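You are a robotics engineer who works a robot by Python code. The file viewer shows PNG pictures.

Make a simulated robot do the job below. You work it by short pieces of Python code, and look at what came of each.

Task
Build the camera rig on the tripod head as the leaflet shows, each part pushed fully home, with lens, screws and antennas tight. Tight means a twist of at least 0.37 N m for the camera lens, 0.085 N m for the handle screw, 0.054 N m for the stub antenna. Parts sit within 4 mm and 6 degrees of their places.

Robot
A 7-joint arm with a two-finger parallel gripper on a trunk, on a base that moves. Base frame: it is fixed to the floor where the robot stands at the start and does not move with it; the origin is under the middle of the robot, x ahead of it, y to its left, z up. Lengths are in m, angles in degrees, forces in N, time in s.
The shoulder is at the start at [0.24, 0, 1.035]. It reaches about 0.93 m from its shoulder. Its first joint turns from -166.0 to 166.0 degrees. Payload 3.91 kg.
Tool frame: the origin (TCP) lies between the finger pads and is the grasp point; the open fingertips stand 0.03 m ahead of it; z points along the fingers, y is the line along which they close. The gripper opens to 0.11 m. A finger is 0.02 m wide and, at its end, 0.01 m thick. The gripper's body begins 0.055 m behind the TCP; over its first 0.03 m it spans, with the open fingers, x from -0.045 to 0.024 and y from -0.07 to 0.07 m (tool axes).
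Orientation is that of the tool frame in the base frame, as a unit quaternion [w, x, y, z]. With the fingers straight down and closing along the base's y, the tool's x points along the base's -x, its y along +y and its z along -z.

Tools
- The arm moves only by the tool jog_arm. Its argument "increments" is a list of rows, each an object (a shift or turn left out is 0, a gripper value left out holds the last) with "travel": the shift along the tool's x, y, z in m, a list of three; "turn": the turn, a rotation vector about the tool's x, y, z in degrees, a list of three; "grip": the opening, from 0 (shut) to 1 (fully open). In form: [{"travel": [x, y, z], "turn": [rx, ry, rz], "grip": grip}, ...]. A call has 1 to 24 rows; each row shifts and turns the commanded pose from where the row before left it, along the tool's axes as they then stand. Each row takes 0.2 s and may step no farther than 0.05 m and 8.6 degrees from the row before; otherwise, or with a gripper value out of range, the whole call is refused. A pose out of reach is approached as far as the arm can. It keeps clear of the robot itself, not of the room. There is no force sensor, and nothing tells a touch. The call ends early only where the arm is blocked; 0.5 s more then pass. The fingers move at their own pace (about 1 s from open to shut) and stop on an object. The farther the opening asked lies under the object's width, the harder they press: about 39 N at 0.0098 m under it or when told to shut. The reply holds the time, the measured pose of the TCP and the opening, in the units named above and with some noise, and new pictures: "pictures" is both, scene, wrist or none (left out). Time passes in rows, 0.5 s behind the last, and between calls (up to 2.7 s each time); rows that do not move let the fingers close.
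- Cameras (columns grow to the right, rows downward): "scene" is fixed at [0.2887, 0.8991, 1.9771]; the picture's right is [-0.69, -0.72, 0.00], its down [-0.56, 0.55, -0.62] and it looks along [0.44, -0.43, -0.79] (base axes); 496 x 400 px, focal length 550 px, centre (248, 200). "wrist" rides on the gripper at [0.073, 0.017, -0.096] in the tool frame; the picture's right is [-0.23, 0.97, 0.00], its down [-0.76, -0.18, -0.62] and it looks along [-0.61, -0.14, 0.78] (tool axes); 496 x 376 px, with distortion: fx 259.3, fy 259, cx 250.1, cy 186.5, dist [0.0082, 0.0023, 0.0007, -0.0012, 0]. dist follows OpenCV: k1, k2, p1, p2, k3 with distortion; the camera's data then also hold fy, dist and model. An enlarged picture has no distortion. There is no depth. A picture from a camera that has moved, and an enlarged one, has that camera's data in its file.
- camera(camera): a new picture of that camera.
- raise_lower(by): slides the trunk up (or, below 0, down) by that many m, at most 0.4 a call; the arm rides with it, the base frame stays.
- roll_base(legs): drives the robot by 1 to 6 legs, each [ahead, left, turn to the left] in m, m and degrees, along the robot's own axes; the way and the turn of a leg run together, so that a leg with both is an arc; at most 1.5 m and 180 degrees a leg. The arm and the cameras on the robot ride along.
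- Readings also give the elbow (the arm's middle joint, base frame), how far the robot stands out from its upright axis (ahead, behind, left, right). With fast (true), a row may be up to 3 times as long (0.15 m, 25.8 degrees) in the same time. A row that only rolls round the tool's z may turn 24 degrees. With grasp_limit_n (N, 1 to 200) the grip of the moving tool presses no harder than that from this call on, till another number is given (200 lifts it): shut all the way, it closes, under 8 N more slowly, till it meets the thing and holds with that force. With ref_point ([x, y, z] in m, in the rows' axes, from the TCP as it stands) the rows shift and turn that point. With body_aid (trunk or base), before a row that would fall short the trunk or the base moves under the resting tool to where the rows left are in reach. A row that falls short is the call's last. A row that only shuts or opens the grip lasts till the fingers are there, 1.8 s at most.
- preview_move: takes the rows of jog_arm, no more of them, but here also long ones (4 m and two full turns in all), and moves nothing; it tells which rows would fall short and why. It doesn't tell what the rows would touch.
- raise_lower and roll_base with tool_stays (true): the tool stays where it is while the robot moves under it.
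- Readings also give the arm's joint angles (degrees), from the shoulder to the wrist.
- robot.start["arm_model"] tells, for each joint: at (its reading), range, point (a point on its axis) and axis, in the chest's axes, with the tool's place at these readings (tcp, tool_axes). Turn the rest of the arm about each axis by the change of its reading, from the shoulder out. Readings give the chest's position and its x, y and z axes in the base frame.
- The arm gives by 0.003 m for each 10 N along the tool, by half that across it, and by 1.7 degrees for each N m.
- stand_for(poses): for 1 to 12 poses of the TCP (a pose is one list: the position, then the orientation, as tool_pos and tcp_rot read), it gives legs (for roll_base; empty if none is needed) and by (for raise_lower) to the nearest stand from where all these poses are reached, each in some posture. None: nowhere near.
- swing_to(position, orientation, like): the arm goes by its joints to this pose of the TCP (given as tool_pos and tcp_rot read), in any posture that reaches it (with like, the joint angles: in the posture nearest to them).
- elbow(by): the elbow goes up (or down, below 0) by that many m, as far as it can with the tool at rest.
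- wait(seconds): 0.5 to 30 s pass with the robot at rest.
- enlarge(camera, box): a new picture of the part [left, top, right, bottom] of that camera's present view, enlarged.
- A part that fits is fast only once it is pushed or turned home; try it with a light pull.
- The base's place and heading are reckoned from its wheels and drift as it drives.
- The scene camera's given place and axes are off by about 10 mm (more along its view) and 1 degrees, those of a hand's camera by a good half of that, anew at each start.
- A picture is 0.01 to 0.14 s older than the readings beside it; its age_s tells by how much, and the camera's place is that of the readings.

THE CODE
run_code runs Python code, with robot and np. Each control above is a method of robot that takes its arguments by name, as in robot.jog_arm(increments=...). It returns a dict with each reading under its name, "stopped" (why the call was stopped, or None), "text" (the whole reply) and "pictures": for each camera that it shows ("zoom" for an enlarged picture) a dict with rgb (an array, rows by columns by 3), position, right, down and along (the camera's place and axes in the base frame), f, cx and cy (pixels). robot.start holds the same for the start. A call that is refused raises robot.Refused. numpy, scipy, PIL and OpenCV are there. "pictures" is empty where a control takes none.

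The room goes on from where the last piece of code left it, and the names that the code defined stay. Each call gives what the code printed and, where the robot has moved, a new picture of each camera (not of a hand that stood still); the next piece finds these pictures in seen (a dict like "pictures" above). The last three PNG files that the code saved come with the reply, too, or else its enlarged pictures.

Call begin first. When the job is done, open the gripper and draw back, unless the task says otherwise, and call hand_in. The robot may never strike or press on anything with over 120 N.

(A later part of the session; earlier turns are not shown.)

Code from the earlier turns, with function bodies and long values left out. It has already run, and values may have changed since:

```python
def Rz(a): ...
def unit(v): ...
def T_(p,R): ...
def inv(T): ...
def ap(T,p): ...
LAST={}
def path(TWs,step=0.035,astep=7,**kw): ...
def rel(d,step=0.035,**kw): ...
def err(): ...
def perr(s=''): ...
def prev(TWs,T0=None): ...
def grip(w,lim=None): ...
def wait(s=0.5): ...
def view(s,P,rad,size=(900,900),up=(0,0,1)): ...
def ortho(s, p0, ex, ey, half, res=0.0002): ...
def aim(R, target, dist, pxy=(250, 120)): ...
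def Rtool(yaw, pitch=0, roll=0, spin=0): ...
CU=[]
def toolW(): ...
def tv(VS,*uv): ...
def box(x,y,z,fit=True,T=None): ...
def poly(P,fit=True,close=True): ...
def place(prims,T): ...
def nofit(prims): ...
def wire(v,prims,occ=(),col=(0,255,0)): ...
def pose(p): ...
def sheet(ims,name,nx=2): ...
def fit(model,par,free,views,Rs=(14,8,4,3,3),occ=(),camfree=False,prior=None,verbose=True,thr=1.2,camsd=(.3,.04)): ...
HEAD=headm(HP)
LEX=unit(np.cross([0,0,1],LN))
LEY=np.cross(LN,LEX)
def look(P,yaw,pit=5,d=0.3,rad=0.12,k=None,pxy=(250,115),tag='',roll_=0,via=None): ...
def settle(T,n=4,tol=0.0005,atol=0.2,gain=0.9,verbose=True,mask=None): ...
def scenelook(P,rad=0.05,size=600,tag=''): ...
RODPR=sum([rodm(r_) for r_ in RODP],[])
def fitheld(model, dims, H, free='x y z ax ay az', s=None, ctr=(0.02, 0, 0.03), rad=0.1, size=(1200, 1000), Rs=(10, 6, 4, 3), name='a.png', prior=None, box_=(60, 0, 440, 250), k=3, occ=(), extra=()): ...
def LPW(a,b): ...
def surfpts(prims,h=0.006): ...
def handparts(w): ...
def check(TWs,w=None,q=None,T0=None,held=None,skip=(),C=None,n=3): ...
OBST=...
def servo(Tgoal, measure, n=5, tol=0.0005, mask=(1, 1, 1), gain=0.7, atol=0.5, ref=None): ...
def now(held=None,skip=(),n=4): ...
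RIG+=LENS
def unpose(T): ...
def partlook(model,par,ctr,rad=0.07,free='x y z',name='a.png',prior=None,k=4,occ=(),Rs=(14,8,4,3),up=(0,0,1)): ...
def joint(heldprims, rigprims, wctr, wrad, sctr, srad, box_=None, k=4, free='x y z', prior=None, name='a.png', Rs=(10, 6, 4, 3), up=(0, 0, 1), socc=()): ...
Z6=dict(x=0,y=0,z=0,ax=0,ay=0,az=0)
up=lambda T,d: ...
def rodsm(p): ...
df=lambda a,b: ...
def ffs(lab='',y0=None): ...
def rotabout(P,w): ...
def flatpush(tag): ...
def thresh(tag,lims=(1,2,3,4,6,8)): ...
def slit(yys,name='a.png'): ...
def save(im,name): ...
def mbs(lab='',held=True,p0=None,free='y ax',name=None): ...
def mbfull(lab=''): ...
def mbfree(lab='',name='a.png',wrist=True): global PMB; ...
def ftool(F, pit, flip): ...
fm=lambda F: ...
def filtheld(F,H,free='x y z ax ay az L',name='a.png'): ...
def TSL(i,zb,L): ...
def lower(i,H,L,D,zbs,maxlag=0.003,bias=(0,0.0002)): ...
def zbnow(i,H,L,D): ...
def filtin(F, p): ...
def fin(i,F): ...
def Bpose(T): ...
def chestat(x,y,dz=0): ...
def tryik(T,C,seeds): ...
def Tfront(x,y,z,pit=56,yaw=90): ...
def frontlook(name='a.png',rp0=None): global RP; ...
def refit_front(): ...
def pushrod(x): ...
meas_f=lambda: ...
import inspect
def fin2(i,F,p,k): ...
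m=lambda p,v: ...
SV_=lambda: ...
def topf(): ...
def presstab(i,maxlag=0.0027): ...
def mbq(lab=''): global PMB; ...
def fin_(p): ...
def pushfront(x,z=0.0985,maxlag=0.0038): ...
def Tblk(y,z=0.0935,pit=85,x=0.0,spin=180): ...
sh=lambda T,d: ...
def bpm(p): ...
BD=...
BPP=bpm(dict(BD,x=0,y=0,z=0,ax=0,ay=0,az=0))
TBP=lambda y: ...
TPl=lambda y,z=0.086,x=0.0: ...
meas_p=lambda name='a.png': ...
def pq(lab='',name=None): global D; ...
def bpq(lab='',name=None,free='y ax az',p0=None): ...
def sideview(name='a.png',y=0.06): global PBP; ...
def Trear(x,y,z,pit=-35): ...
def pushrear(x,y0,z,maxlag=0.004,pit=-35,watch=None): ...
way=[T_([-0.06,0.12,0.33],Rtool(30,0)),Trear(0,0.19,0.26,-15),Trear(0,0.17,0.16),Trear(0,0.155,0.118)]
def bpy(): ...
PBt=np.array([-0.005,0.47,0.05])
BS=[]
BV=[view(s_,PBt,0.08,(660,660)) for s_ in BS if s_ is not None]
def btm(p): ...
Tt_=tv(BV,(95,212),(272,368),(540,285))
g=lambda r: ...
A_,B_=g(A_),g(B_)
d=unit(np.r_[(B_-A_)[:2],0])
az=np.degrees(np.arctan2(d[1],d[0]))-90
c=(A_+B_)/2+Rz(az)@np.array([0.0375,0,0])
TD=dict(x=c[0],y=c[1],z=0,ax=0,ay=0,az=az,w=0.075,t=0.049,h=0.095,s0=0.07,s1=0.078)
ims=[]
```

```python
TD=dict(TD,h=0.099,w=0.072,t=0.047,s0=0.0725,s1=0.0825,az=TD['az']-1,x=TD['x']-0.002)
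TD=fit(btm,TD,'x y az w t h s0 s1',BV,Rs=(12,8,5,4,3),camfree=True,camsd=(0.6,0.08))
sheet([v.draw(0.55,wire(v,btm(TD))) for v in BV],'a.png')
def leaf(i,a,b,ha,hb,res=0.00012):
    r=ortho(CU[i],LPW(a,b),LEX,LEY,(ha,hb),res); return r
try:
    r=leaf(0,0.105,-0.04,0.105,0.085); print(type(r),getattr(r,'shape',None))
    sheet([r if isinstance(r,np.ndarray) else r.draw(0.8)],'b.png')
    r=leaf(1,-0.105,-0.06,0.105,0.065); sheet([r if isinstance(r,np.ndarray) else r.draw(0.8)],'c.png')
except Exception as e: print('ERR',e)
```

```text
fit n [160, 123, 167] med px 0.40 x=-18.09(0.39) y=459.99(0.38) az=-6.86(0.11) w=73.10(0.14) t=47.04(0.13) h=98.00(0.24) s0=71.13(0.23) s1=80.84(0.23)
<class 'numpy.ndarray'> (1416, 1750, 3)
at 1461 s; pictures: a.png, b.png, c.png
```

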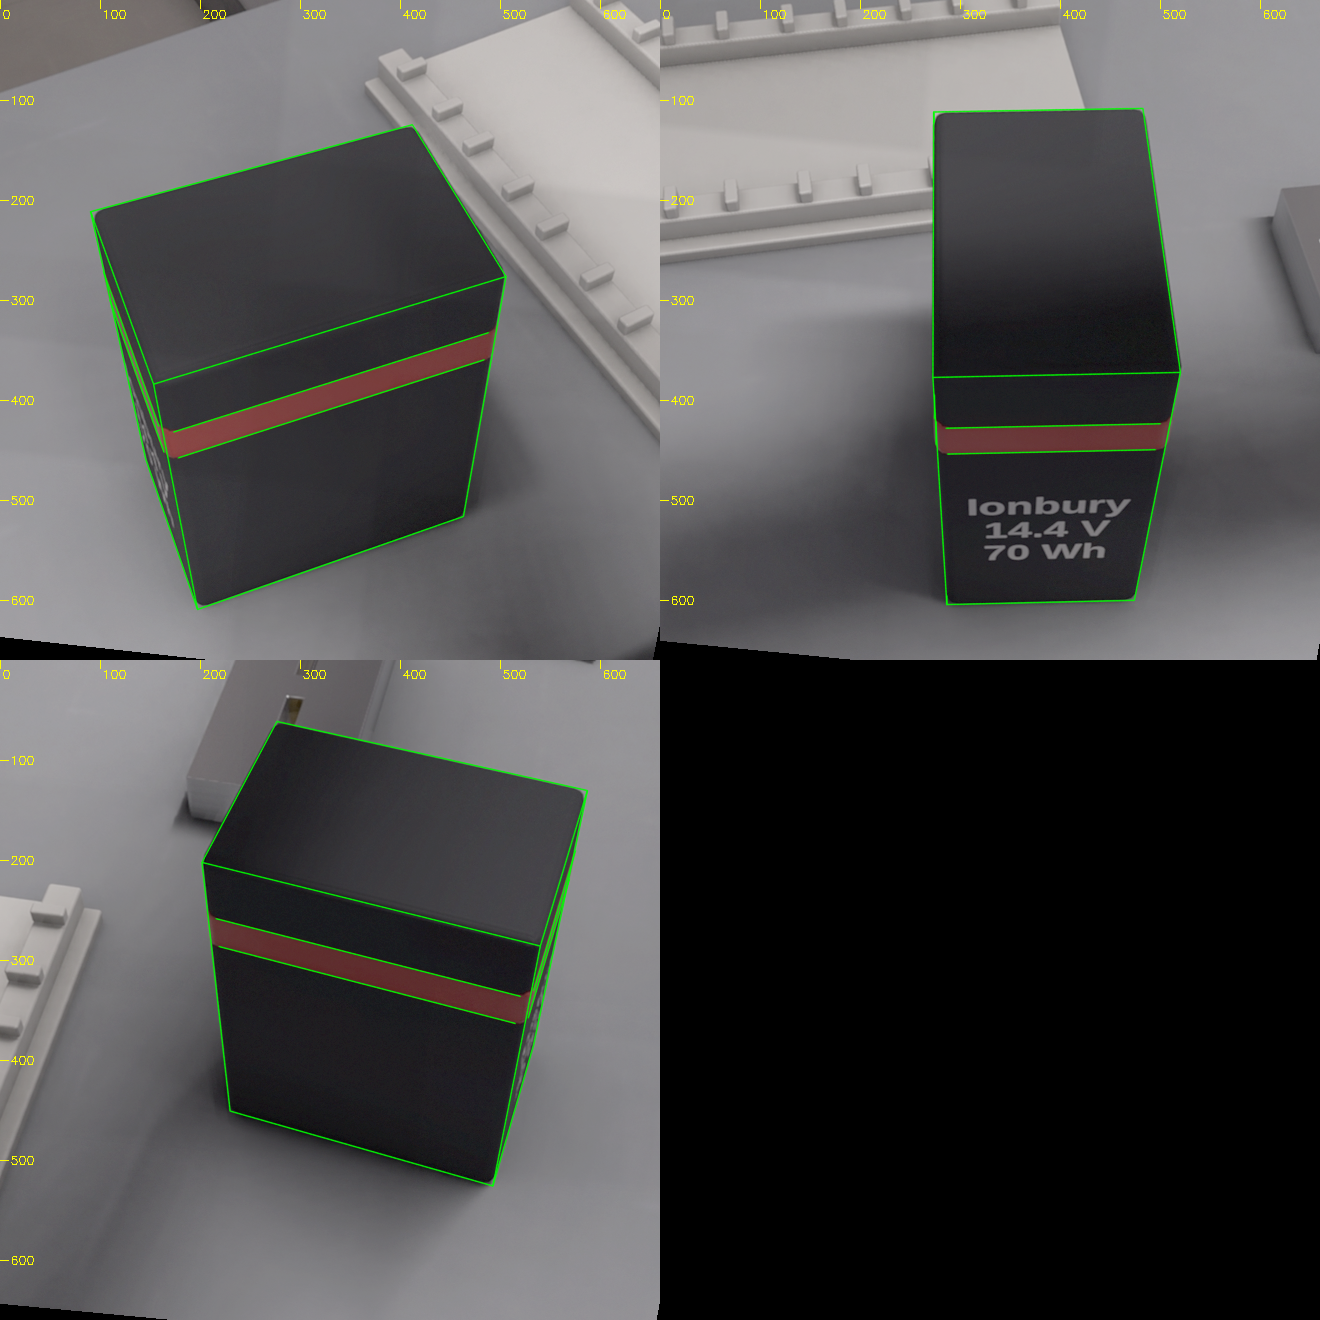

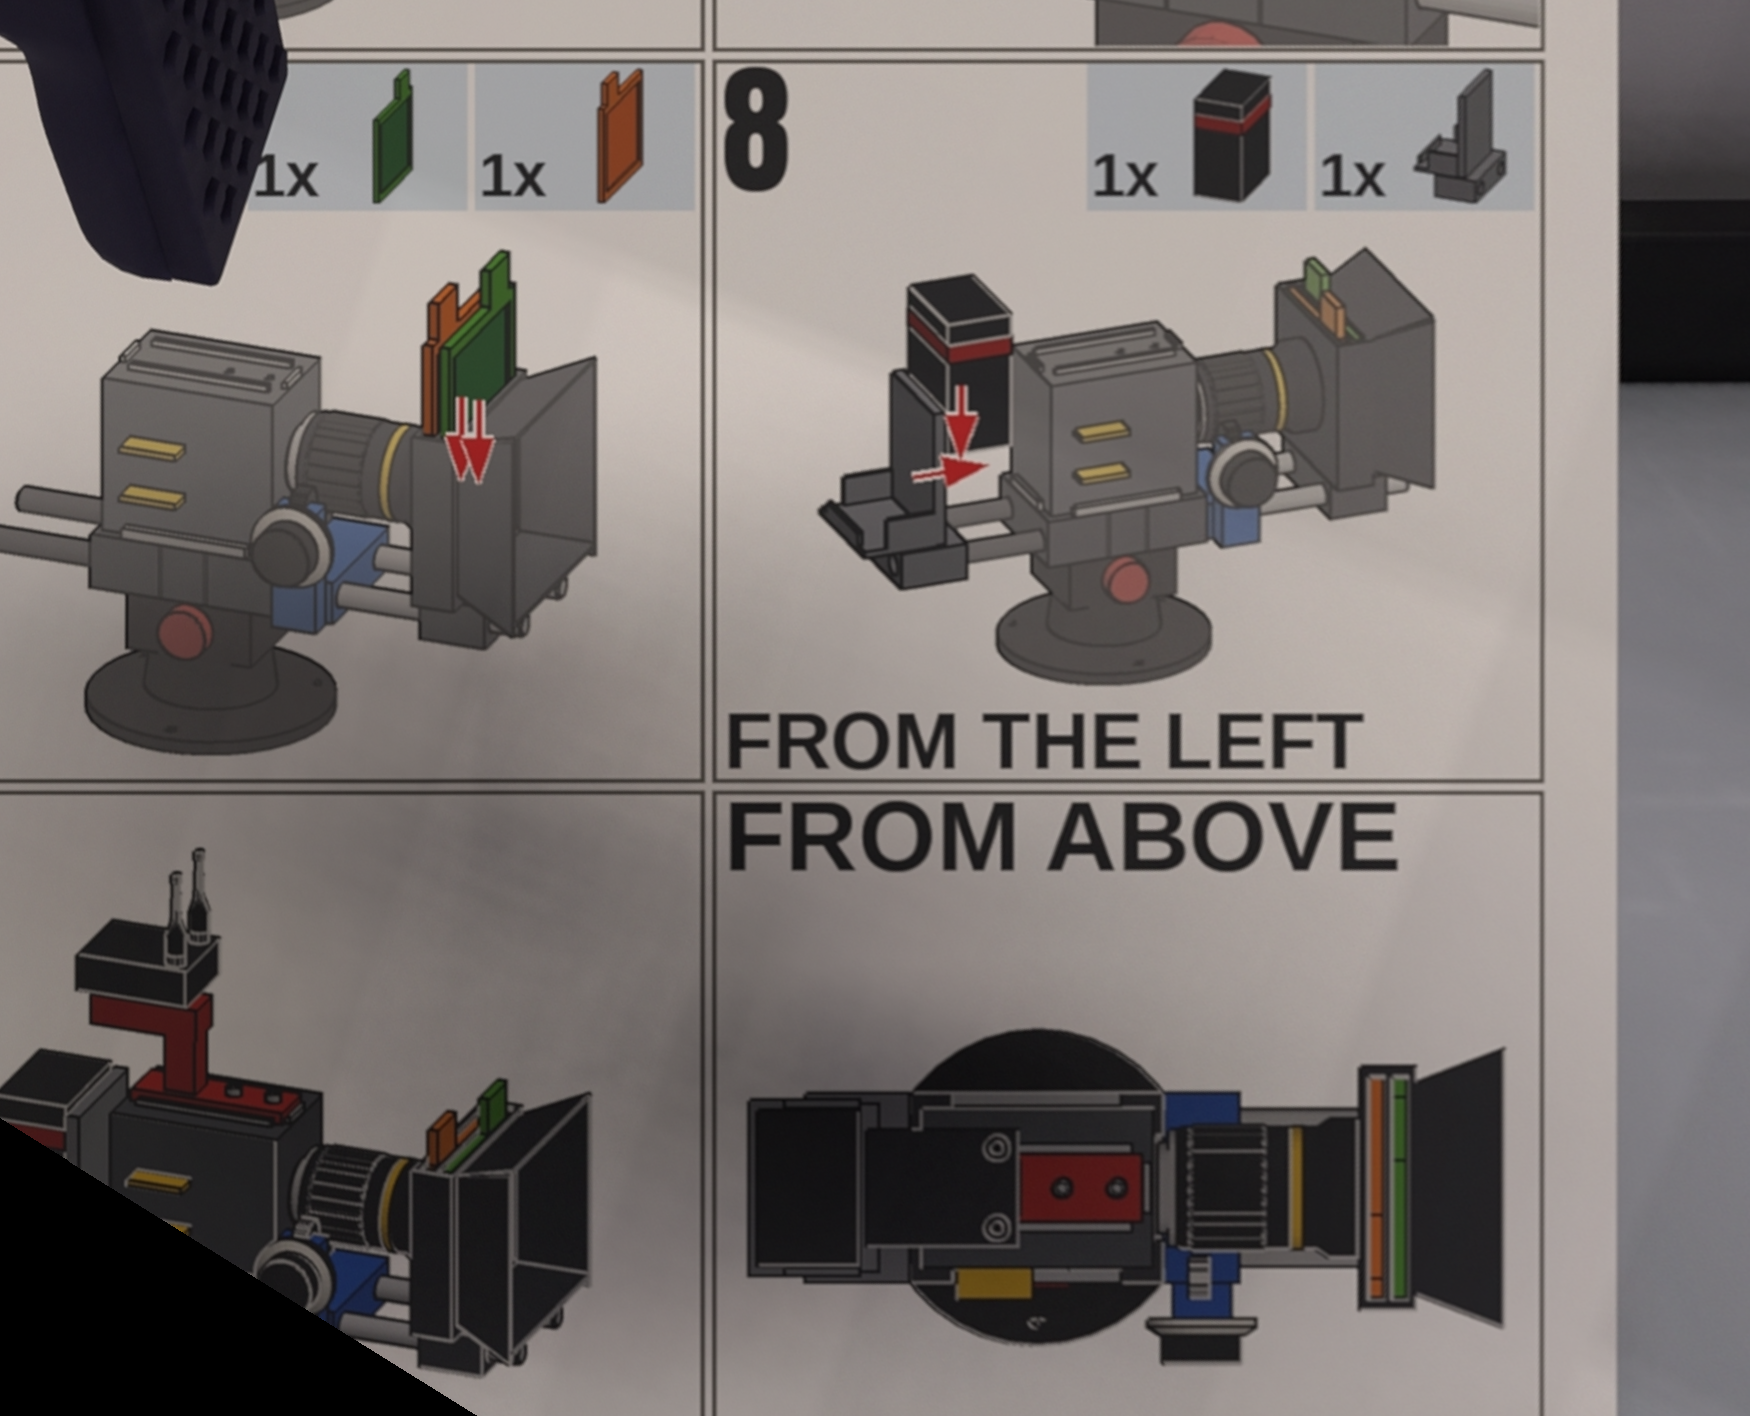

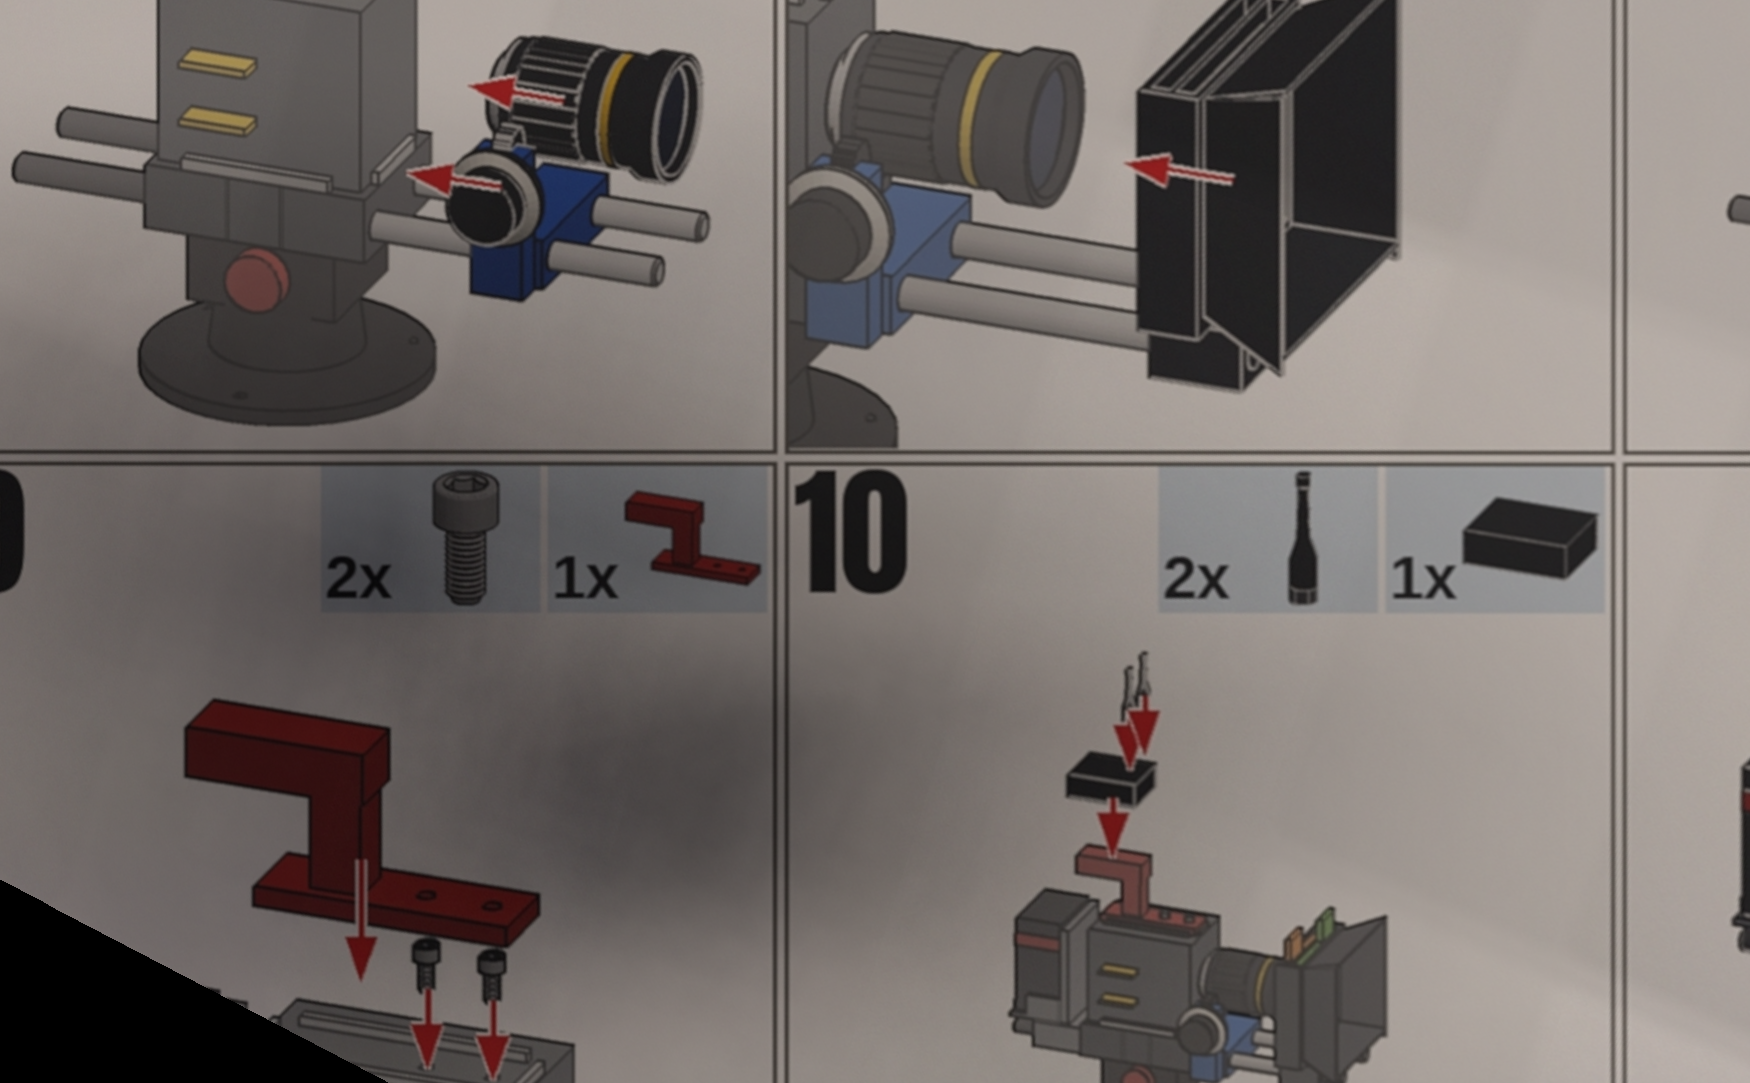

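```python
TD.update(w=0.0738,t=0.0477)
BTP=btm(dict(TD,x=0,y=0,z=0,ax=0,ay=0,az=0)); PT0=pose({k:TD[k] for k in Z6}); OBST['battery']=place(BTP[:1],PT0)
GT=T_([0,0,0.070],Rtool(90,0)); Tg=PT0@GT
grip(0.10)
way=[T_([-0.03,0.48,0.26],Rtool(0,5)),up(Tg,0.15),up(Tg,0.065)]
c=check(way+[Tg],0.10); print(prev(way+[Tg])[:80])
if c>0.008:
    path(way); wait(0.5)
    p=partlook(btm,TD,ap(PT0,[0,0,0.06]),0.075,free='x y az',prior={'x':1.5,'y':1.5,'az':0.3}); PT1=pose({k:p[k] for k in Z6}); Tg=PT1@GT
    path([up(Tg,0.01)],0.012); path([Tg],0.005); settle(Tg,3,0.0007,0.25); _=now()
```

```text
-> [-0.03  0.48  0.26] [23, 98, -84, 105, 94, -93, 81] margin 16 | arm-plate 170; arm-body 172; arm-cards 204
  -> [-0.018  0.46   0.22 ] [25, 93, -86, 102, 93, -93, -6] margin 22 | fingers-battery 93; arm-plate 136; arm-body 137
  -> [-0.018  0.46   0.135] [25, 87, -94, 102, 86, -87, -6] margin 23 | fingers-battery 15; body-battery 92; arm-plate 99
  -> [-0.018  0.46   0.07 ] [25, 82, -99, 100, 80, -83, -7] margin 29 | fingers-battery 13; body-battery 27; fingers-rack 33
every row is in reach
fit n [72] med px 0.23 x=-18.27(0.06) y=459.68(0.05) az=-6.91(0.12)
settled 3 [-0.76  0.66 -0.56] [-0.05 -0.06  0.1 ]
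   now J [24, 81, -99, 99, 79, -82, -7] fingers-battery 12; body-battery 28; fingers-rack 33; fingers-table 40
at 1473 s; pictures: scene, wrist, a.png
```

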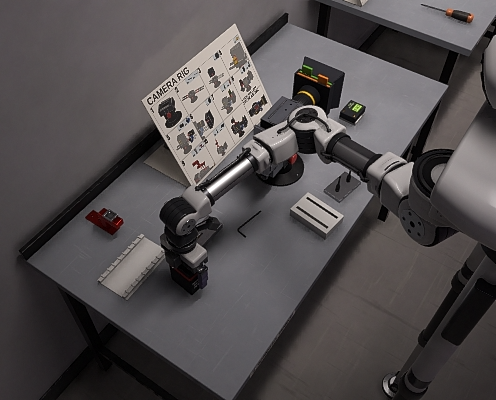

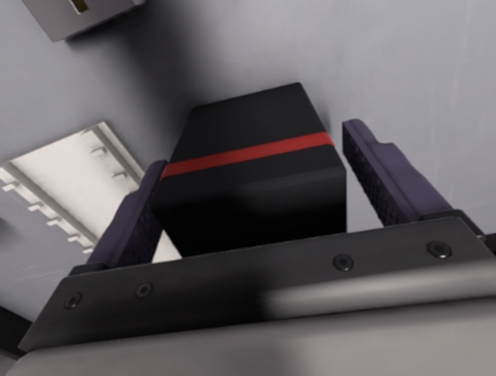

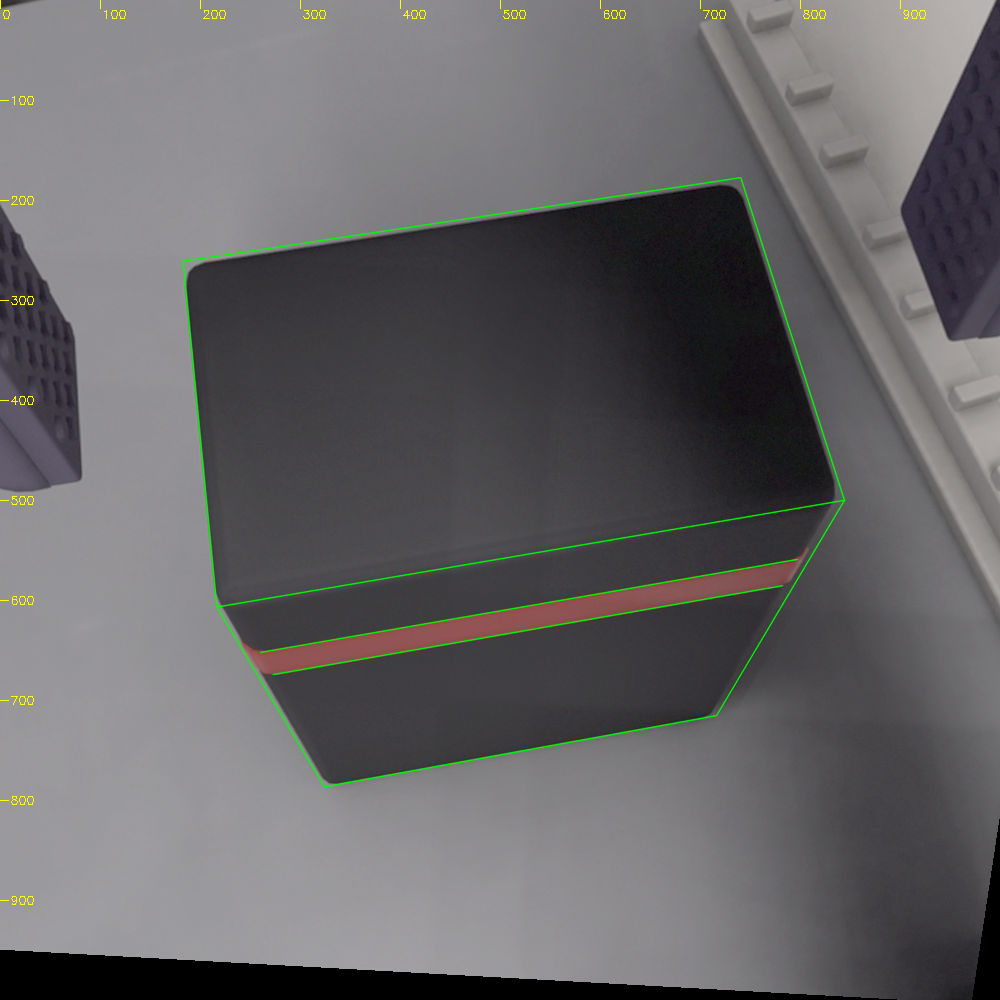

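```python
TD.update(w=0.0728,t=0.0468,h=0.0978); BTP=btm(dict(TD,x=0,y=0,z=0,ax=0,ay=0,az=0))
grip(0.08); grip(0.0,200); wait(0.8); print(LAST['gripper_width']); perr()
TH0=inv(toolW())@PT1
kw=dict(ctr=(0.02,0,0.01),rad=0.07,box_=(130,50,390,270),k=4,prior=dict(x=1,y=1,z=0.3,ax=0.3,ay=0.2,az=0.4))
TH1=fitheld(btm,TD,TH0,**kw)
rel([0,0,0.01],0.005); rel([0,0,0.07],0.02); wait(0.5)
TH=fitheld(btm,TD,TH1,**kw); print(LAST['gripper_width']); print(unpose(GT@TH)); perr()
```

```text
0.074
 pos [-0.0176  0.4591  0.0706] err mm [ 1.9 -1.   0.5] deg [ 0.07  0.22 -0.27] w 0.074 J [24, 81, -99, 99, 79, -82, -7]
fit n [81] med px 0.28 x=0.64(0.14) y=0.10(0.10) z=-0.25(0.18) ax=-0.08(0.08) ay=-0.04(0.12) az=-0.00(0.14)
fit n [84] med px 0.18 x=-0.02(0.12) y=0.07(0.09) z=-0.12(0.17) ax=-0.00(0.07) ay=0.03(0.11) az=0.01(0.13)
0.074
{'x': np.float64(-6.7097374063863e-05), 'y': np.float64(0.0006221858442918483), 'z': np.float64(-0.0009590258236707033), 'az': np.float64(0.07915641334712235), 'ay': np.float64(-0.044961469310825515), 'ax': np.float64(-0.126643747780931)}
 pos [-0.0175  0.4584  0.1512] err mm [ 2.  -1.7  1.1] deg [ 0.05  0.27 -0.27] w 0.074 J [25, 86, -92, 102, 85, -89, -6]
at 1479 s; pictures: scene, wrist, a.png
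```

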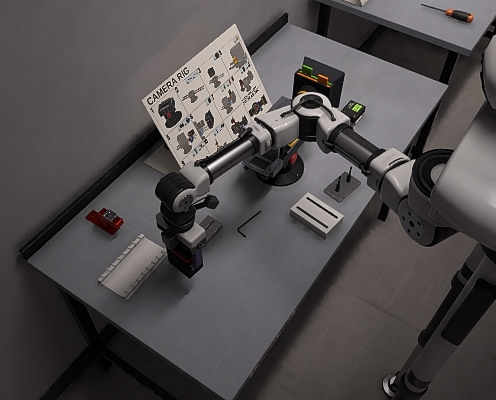

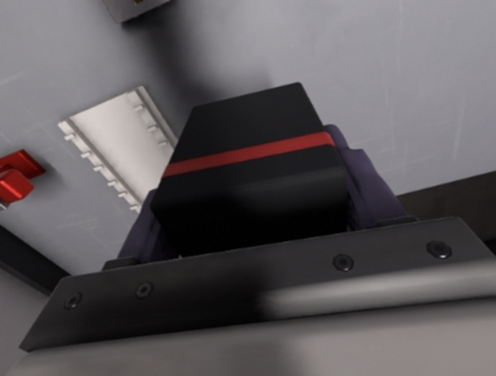

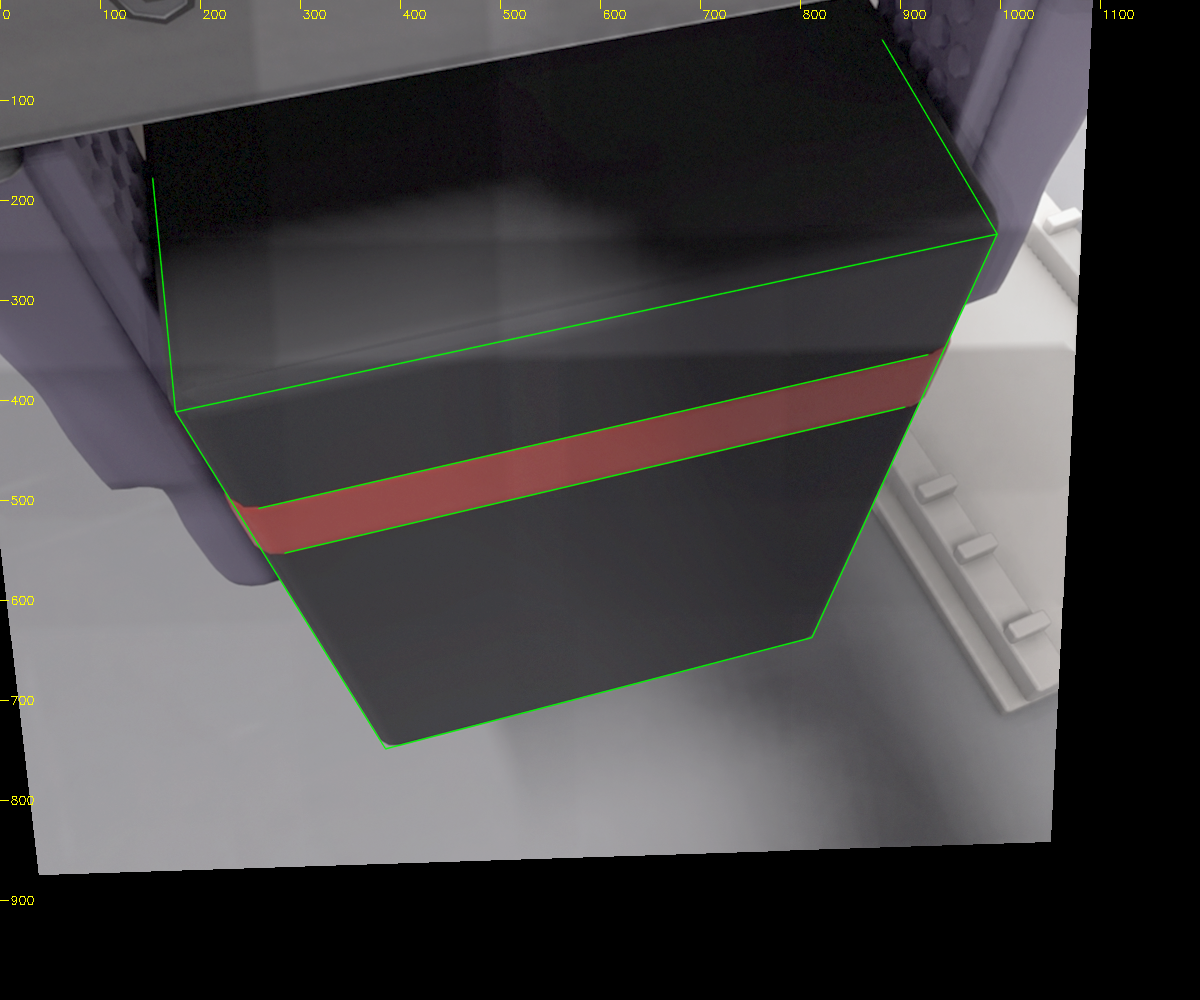

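```python
OBST.pop('battery'); HBT=place(BTP,TH); PLP=place(BPP,TBP(0.0602)); OBST['plate']=PLP
TBt=lambda dz,dy=0.0: T_([0,0.1084+dy,0.1178+dz],np.eye(3))@inv(TH)
way=[up(Tg,0.16),TBt(0.05,0.10),TBt(0.03,0.03),TBt(0.028,0.006)]
c=check(way,0.074,held=surfpts(HBT[:1]),n=4); print(prev(way)[:80])
if c>0.004:
    path(way[:-1]); path(way[-1:],0.008); wait(0.5)
    meas_b=lambda name=None: joint(HBT,HEAD+RODPR+RIG+PLP,(0,0.065,0.215),0.06,(0,0.105,0.155),0.085,box_=(100,0,420,230),k=4,free='x y z ax ay az',name=name,up=(0,1,0))
    D=meas_b('a.png'); print(unpose(inv(D)@toolW()@TH))
```

```text
-> [-0.018  0.46   0.23 ] [25, 91, -85, 102, 92, -95, -6] margin 20 | arm-plate 111; arm-body 113; arm-cards 143; arm-head 196
  -> [0.    0.208 0.239] [57, 90, -82, 108, 92, -97, -39] margin 18 | held-plate 63; fingers-plate 114; arm-body 136; arm-plate 137
  -> [0.    0.138 0.219] [65, 88, -84, 107, 90, -96, -48] margin 18 | held-plate 9; held-rods 41; fingers-plate 44; held-head 59
  -> [0.    0.114 0.217] [67, 88, -84, 106, 90, -96, -52] margin 19 | held-plate 7; fingers-plate 20; held-body 36; held-head 37
every row is in reach
fit n [230, 655] med px 0.75 x=0.17(0.09) y=0.01(0.11) z=0.62(0.09) ax=-0.06(0.08) ay=0.03(0.08) az=-0.06(0.07) sx=0.14(0.13) sy=-0.07(0.22) sz=0.15(0.28)
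{'x': np.float64(0.0007940760399479026), 'y': np.float64(0.11286576314805602), 'z': np.float64(0.14580687924311175), 'az': np.float64(-0.2753750122800832), 'ay': np.float64(-0.0928527607237195), 'ax': np.float64(-0.2754097904993707)}
at 1484 s; pictures: scene, wrist, a.png
```

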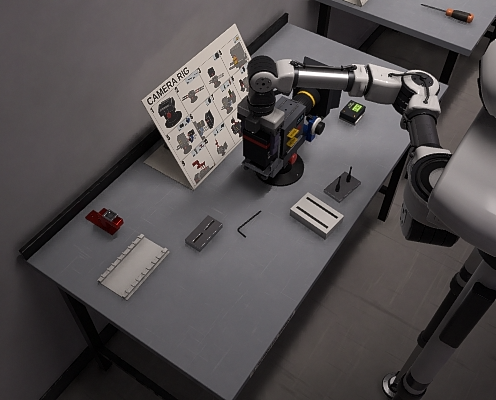

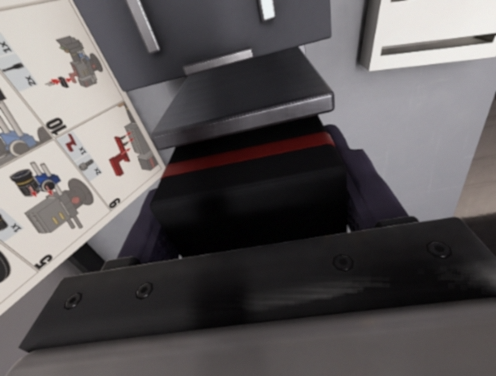

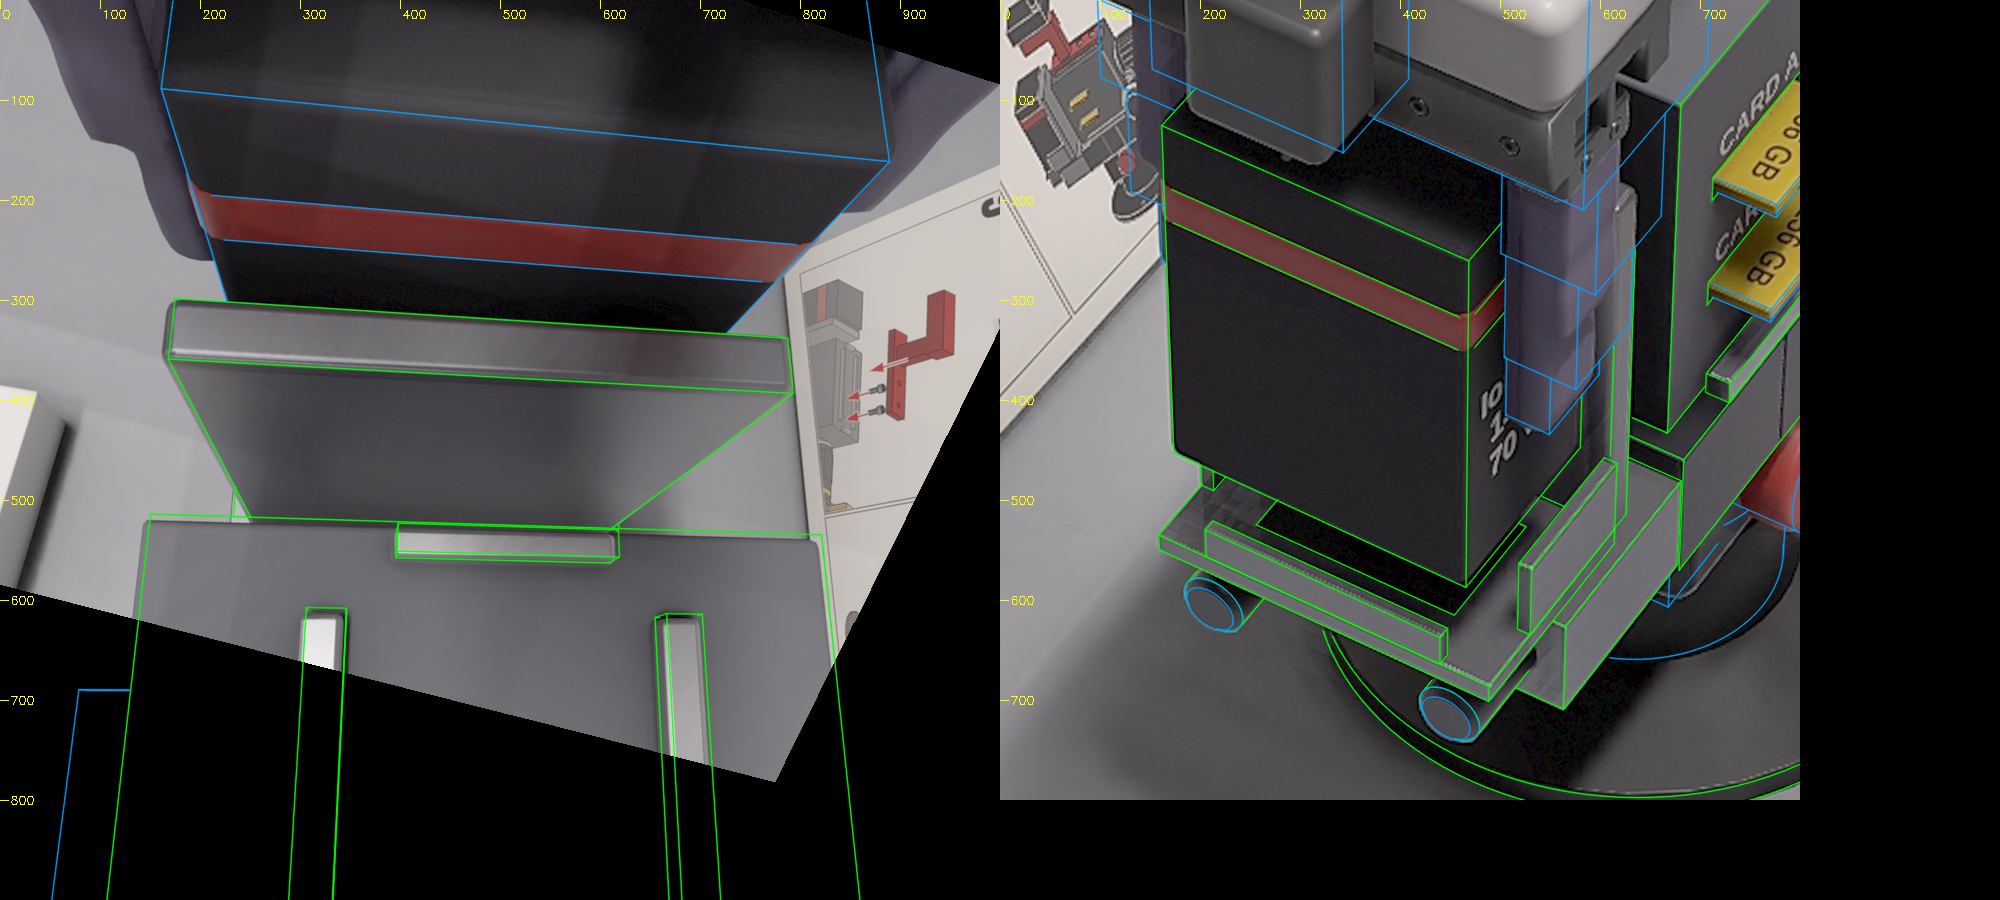

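```python
import io,contextlib
def quiet(f,*a,**k):
    with contextlib.redirect_stdout(io.StringIO()): return f(*a,**k)
REF=ap(TH,[0,0,0])
D=servo(TBt(0.025,0.0006),lambda: quiet(meas_b),n=4,tol=0.0006,mask=(1,1,0.3),atol=0.35,ref=REF)
def bq(lab,name=None):
    global D
    D=quiet(meas_b,name); u=unpose(inv(D)@toolW()@TH); e,a=err(); print(lab,'batt x %.2f dy %.2f dz %.2f'%(u['x']*1e3,u['y']*1e3-108.4,u['z']*1e3-117.8),np.round([u['ax'],u['ay'],u['az']],2),'| err',e.round(1),a.round(2)); return u
u=bq('start'); ez0=err()[0][2]
for i in range(10):
    dz=u['z']-0.1178
    if dz<0.0035: break
    cx_=-0.5*u['x']*(abs(u['x'])>0.0005); ey=u['y']-0.1084; cy_=-0.5*ey*(abs(ey)>0.0005)
    rel([cx_,cy_,-min(0.004,dz-0.002)],0.003); wait(0.5); u=bq(str(i),'a.png')
    if err()[0][2]-ez0>2.2: print('resistance'); break
```

```text
servo 0 err mm [-0.8  -3.87 -2.97] [0.26 0.06 0.32]
  servo 1 err mm [ 0.05 -1.43  0.06] [-0.17 -0.16 -0.09]
  servo 2 err mm [ 0.1  -0.   -0.33] [-0.18 -0.16 -0.09]
start batt x -0.10 dy 0.60 dz 25.32 [0.18 0.16 0.09] | err [ 0.6 -0.4 -1.3] [0.06 0.24 0.05]
0 batt x 0.90 dy 0.43 dz 20.64 [0.22 0.13 0.12] | err [ 1.  -0.9 -1.4] [0.04 0.26 0.05]
1 batt x -0.13 dy 0.18 dz 17.78 [0.24 0.12 0.16] | err [ 0.8 -0.9 -0.8] [0.07 0.26 0.06]
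2 batt x -1.10 dy 0.55 dz 14.43 [0.34 0.12 0.17] | err [-0.3 -0.8  0.3] [0.09 0.15 0.1 ]
3 batt x 0.78 dy 0.33 dz 9.93 [0.23 0.09 0.06] | err [ 0.9 -0.5  0.2] [ 0.13  0.19 -0.  ]
4 batt x 0.10 dy 1.38 dz 5.65 [0.35 0.13 0.17] | err [ 1.4  0.6 -0.4] [0.15 0.18 0.02]
5 batt x -0.15 dy -0.47 dz 2.47 [0.07 0.12 0.21] | err [ 0.4 -0.2 -0. ] [ 0.04  0.22 -0.01]
at 1493 s; pictures: scene, wrist, a.png
```

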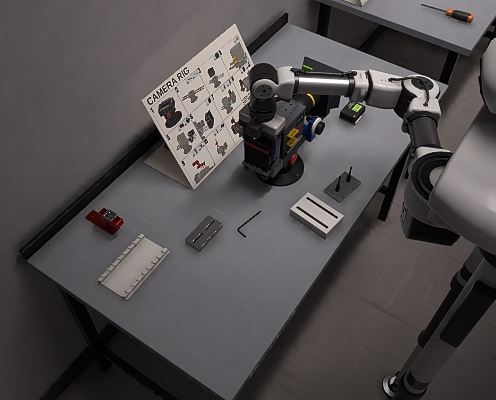

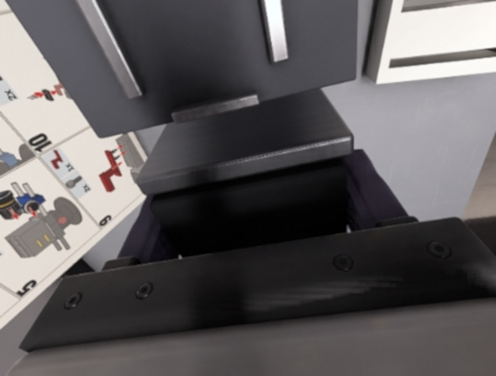

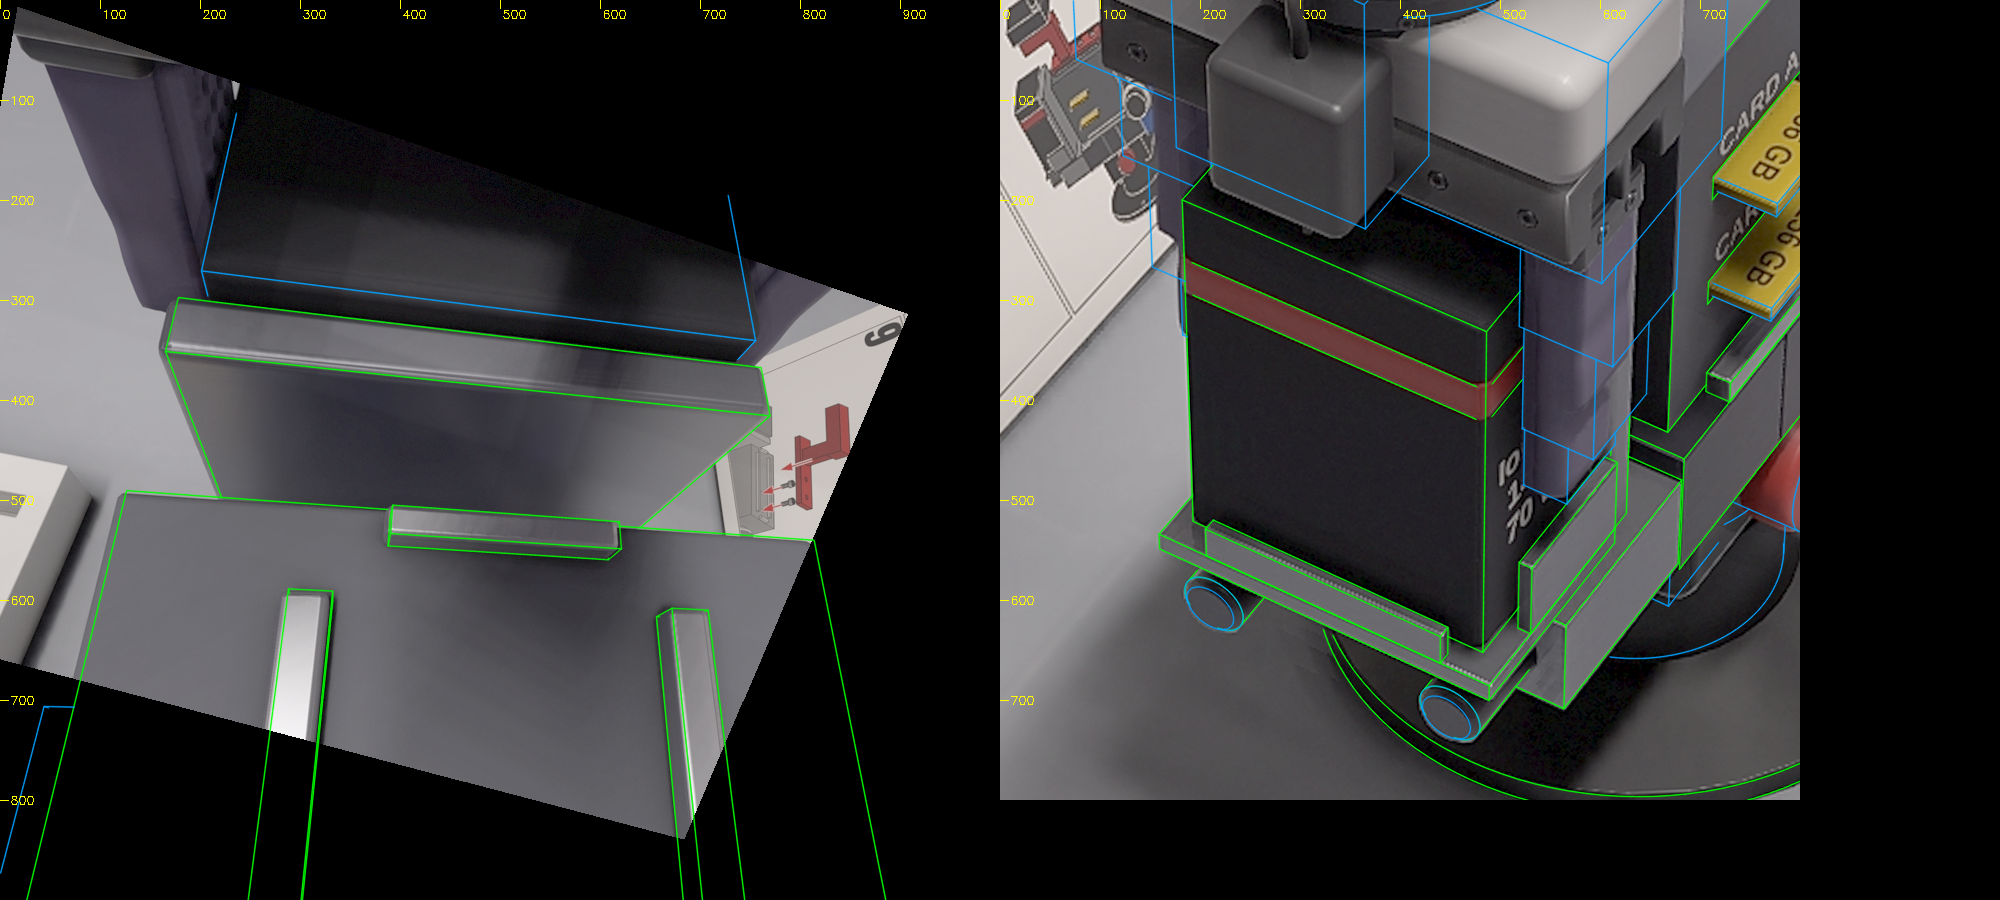

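```python
SR=lambda: scenelook((-0.01,0.115,0.125),0.055,640)
r0=SR(); ims=[r0]
for i in range(10):
    rel([0,0,-0.001],0.002); wait(0.5); u=bq(str(i)); print('     tool z %.1f'%(toolW()[2,3]*1e3)); ims.append(SR())
    if err()[0][2]>4.0: print('resistance'); break
sheet([r0.draw(0.5),ims[-1].draw(0.5),df(r0,ims[-1])],'a.png')
```

```text
0 batt x 0.68 dy 0.07 dz 1.07 [0.16 0.11 0.07] | err [1.9 0.5 0. ] [ 0.02  0.18 -0.05]
     tool z 189.2
1 batt x 0.80 dy 0.03 dz 1.00 [0.14 0.06 0.08] | err [2.  0.5 1. ] [ 0.02  0.18 -0.06]
     tool z 189.2
2 batt x 0.27 dy 0.23 dz 1.10 [ 0.14 -0.11  0.17] | err [0.9 0.2 1.6] [-0.08 -0.11  0.02]
     tool z 188.8
3 batt x 0.16 dy 0.02 dz 1.21 [-0.03 -0.17  0.06] | err [0.4 0.6 3. ] [-0.14 -0.1   0.02]
     tool z 189.2
4 batt x 0.07 dy 0.07 dz 1.12 [-0.05 -0.2   0.08] | err [0.3 0.5 4. ] [-0.19 -0.13 -0.  ]
     tool z 189.2
5 batt x -0.61 dy 0.06 dz 1.34 [-0.31  0.06  0.04] | err [0.2 0.1 5. ] [-0.36  0.03 -0.02]
     tool z 189.2
resistance
at 1499 s; pictures: scene, wrist, a.png
```

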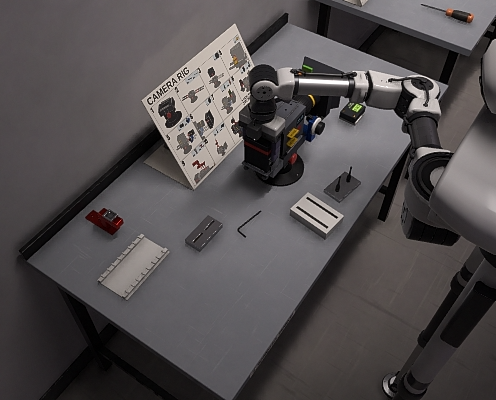

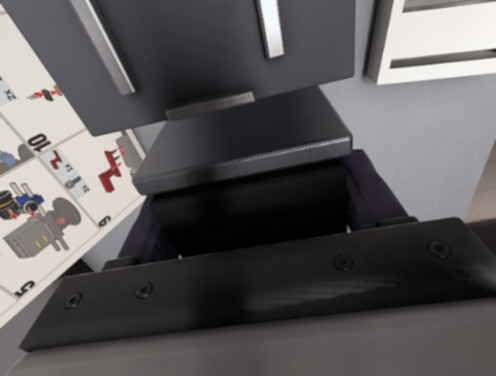

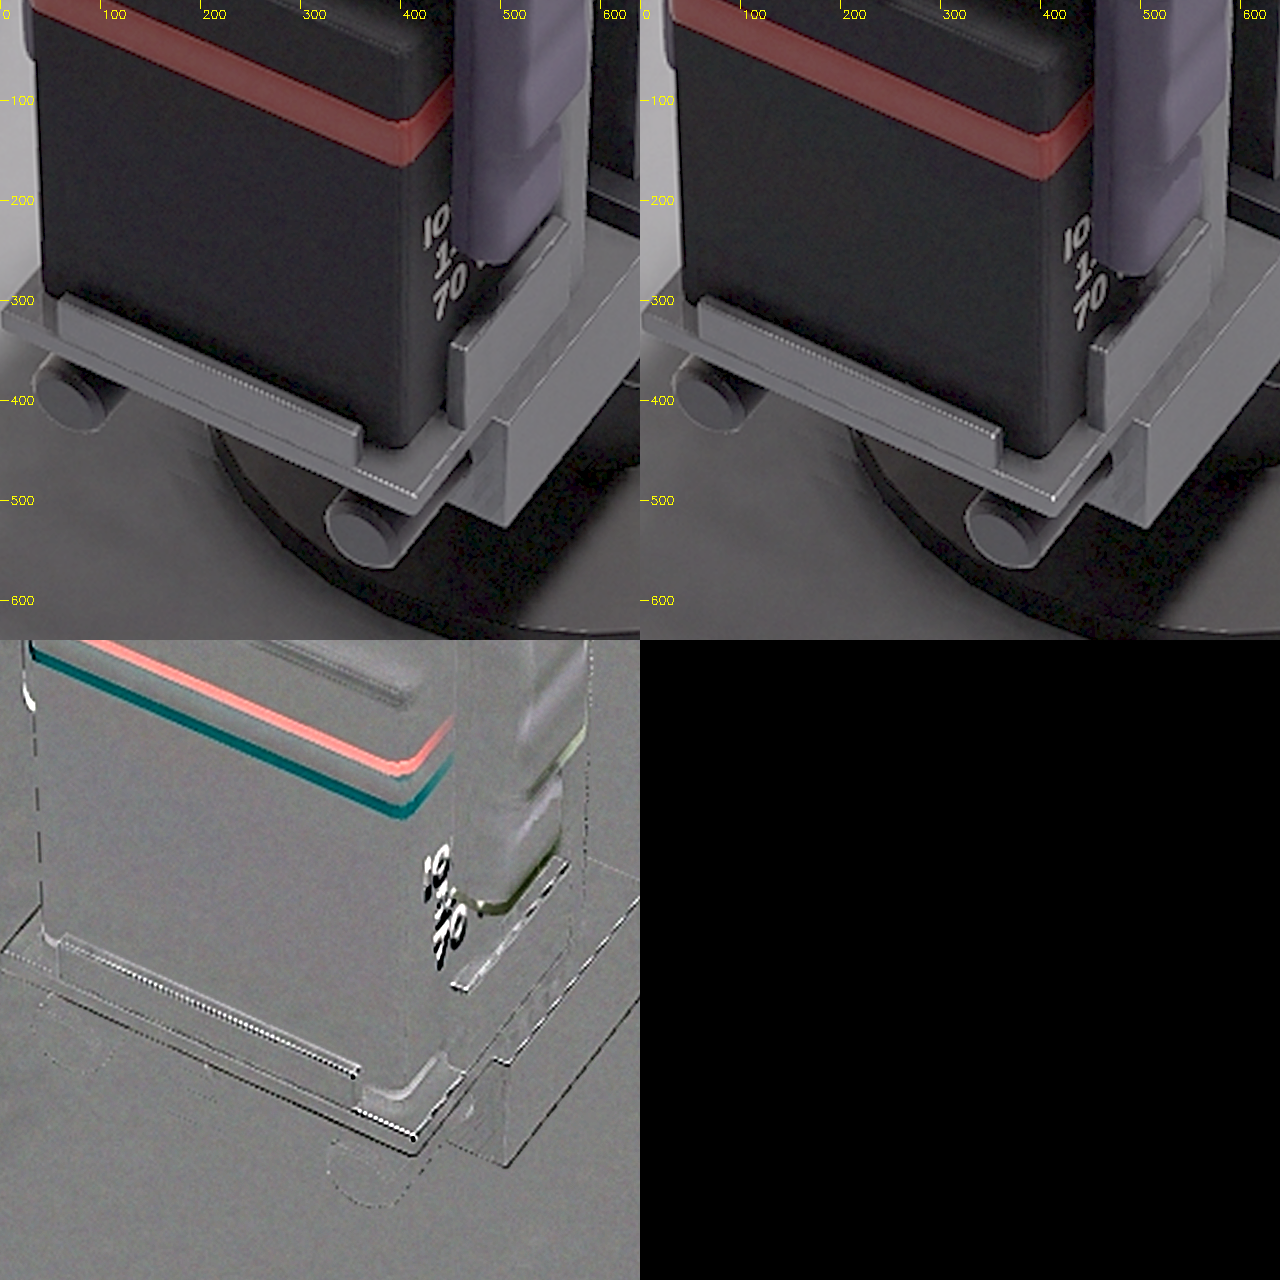

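```python
r1=SR()
for i in range(5):
    rel([0,0,0.0017],0.002); wait(0.5); print('tool z %.1f'%(toolW()[2,3]*1e3),err()[0].round(1))
r2=SR(); sheet([r1.draw(0.5),r2.draw(0.5),df(r1,r2)],'a.png')
```

```text
tool z 189.3 [-0.1  0.6  3.4]
tool z 189.6 [0.5 0.1 2. ]
tool z 189.6 [ 0.2 -0.   0.4]
tool z 190.6 [ 0.7 -0.2 -0.4]
tool z 190.1 [ 0.5  0.  -2.6]
at 1504 s; pictures: scene, wrist, a.png
```

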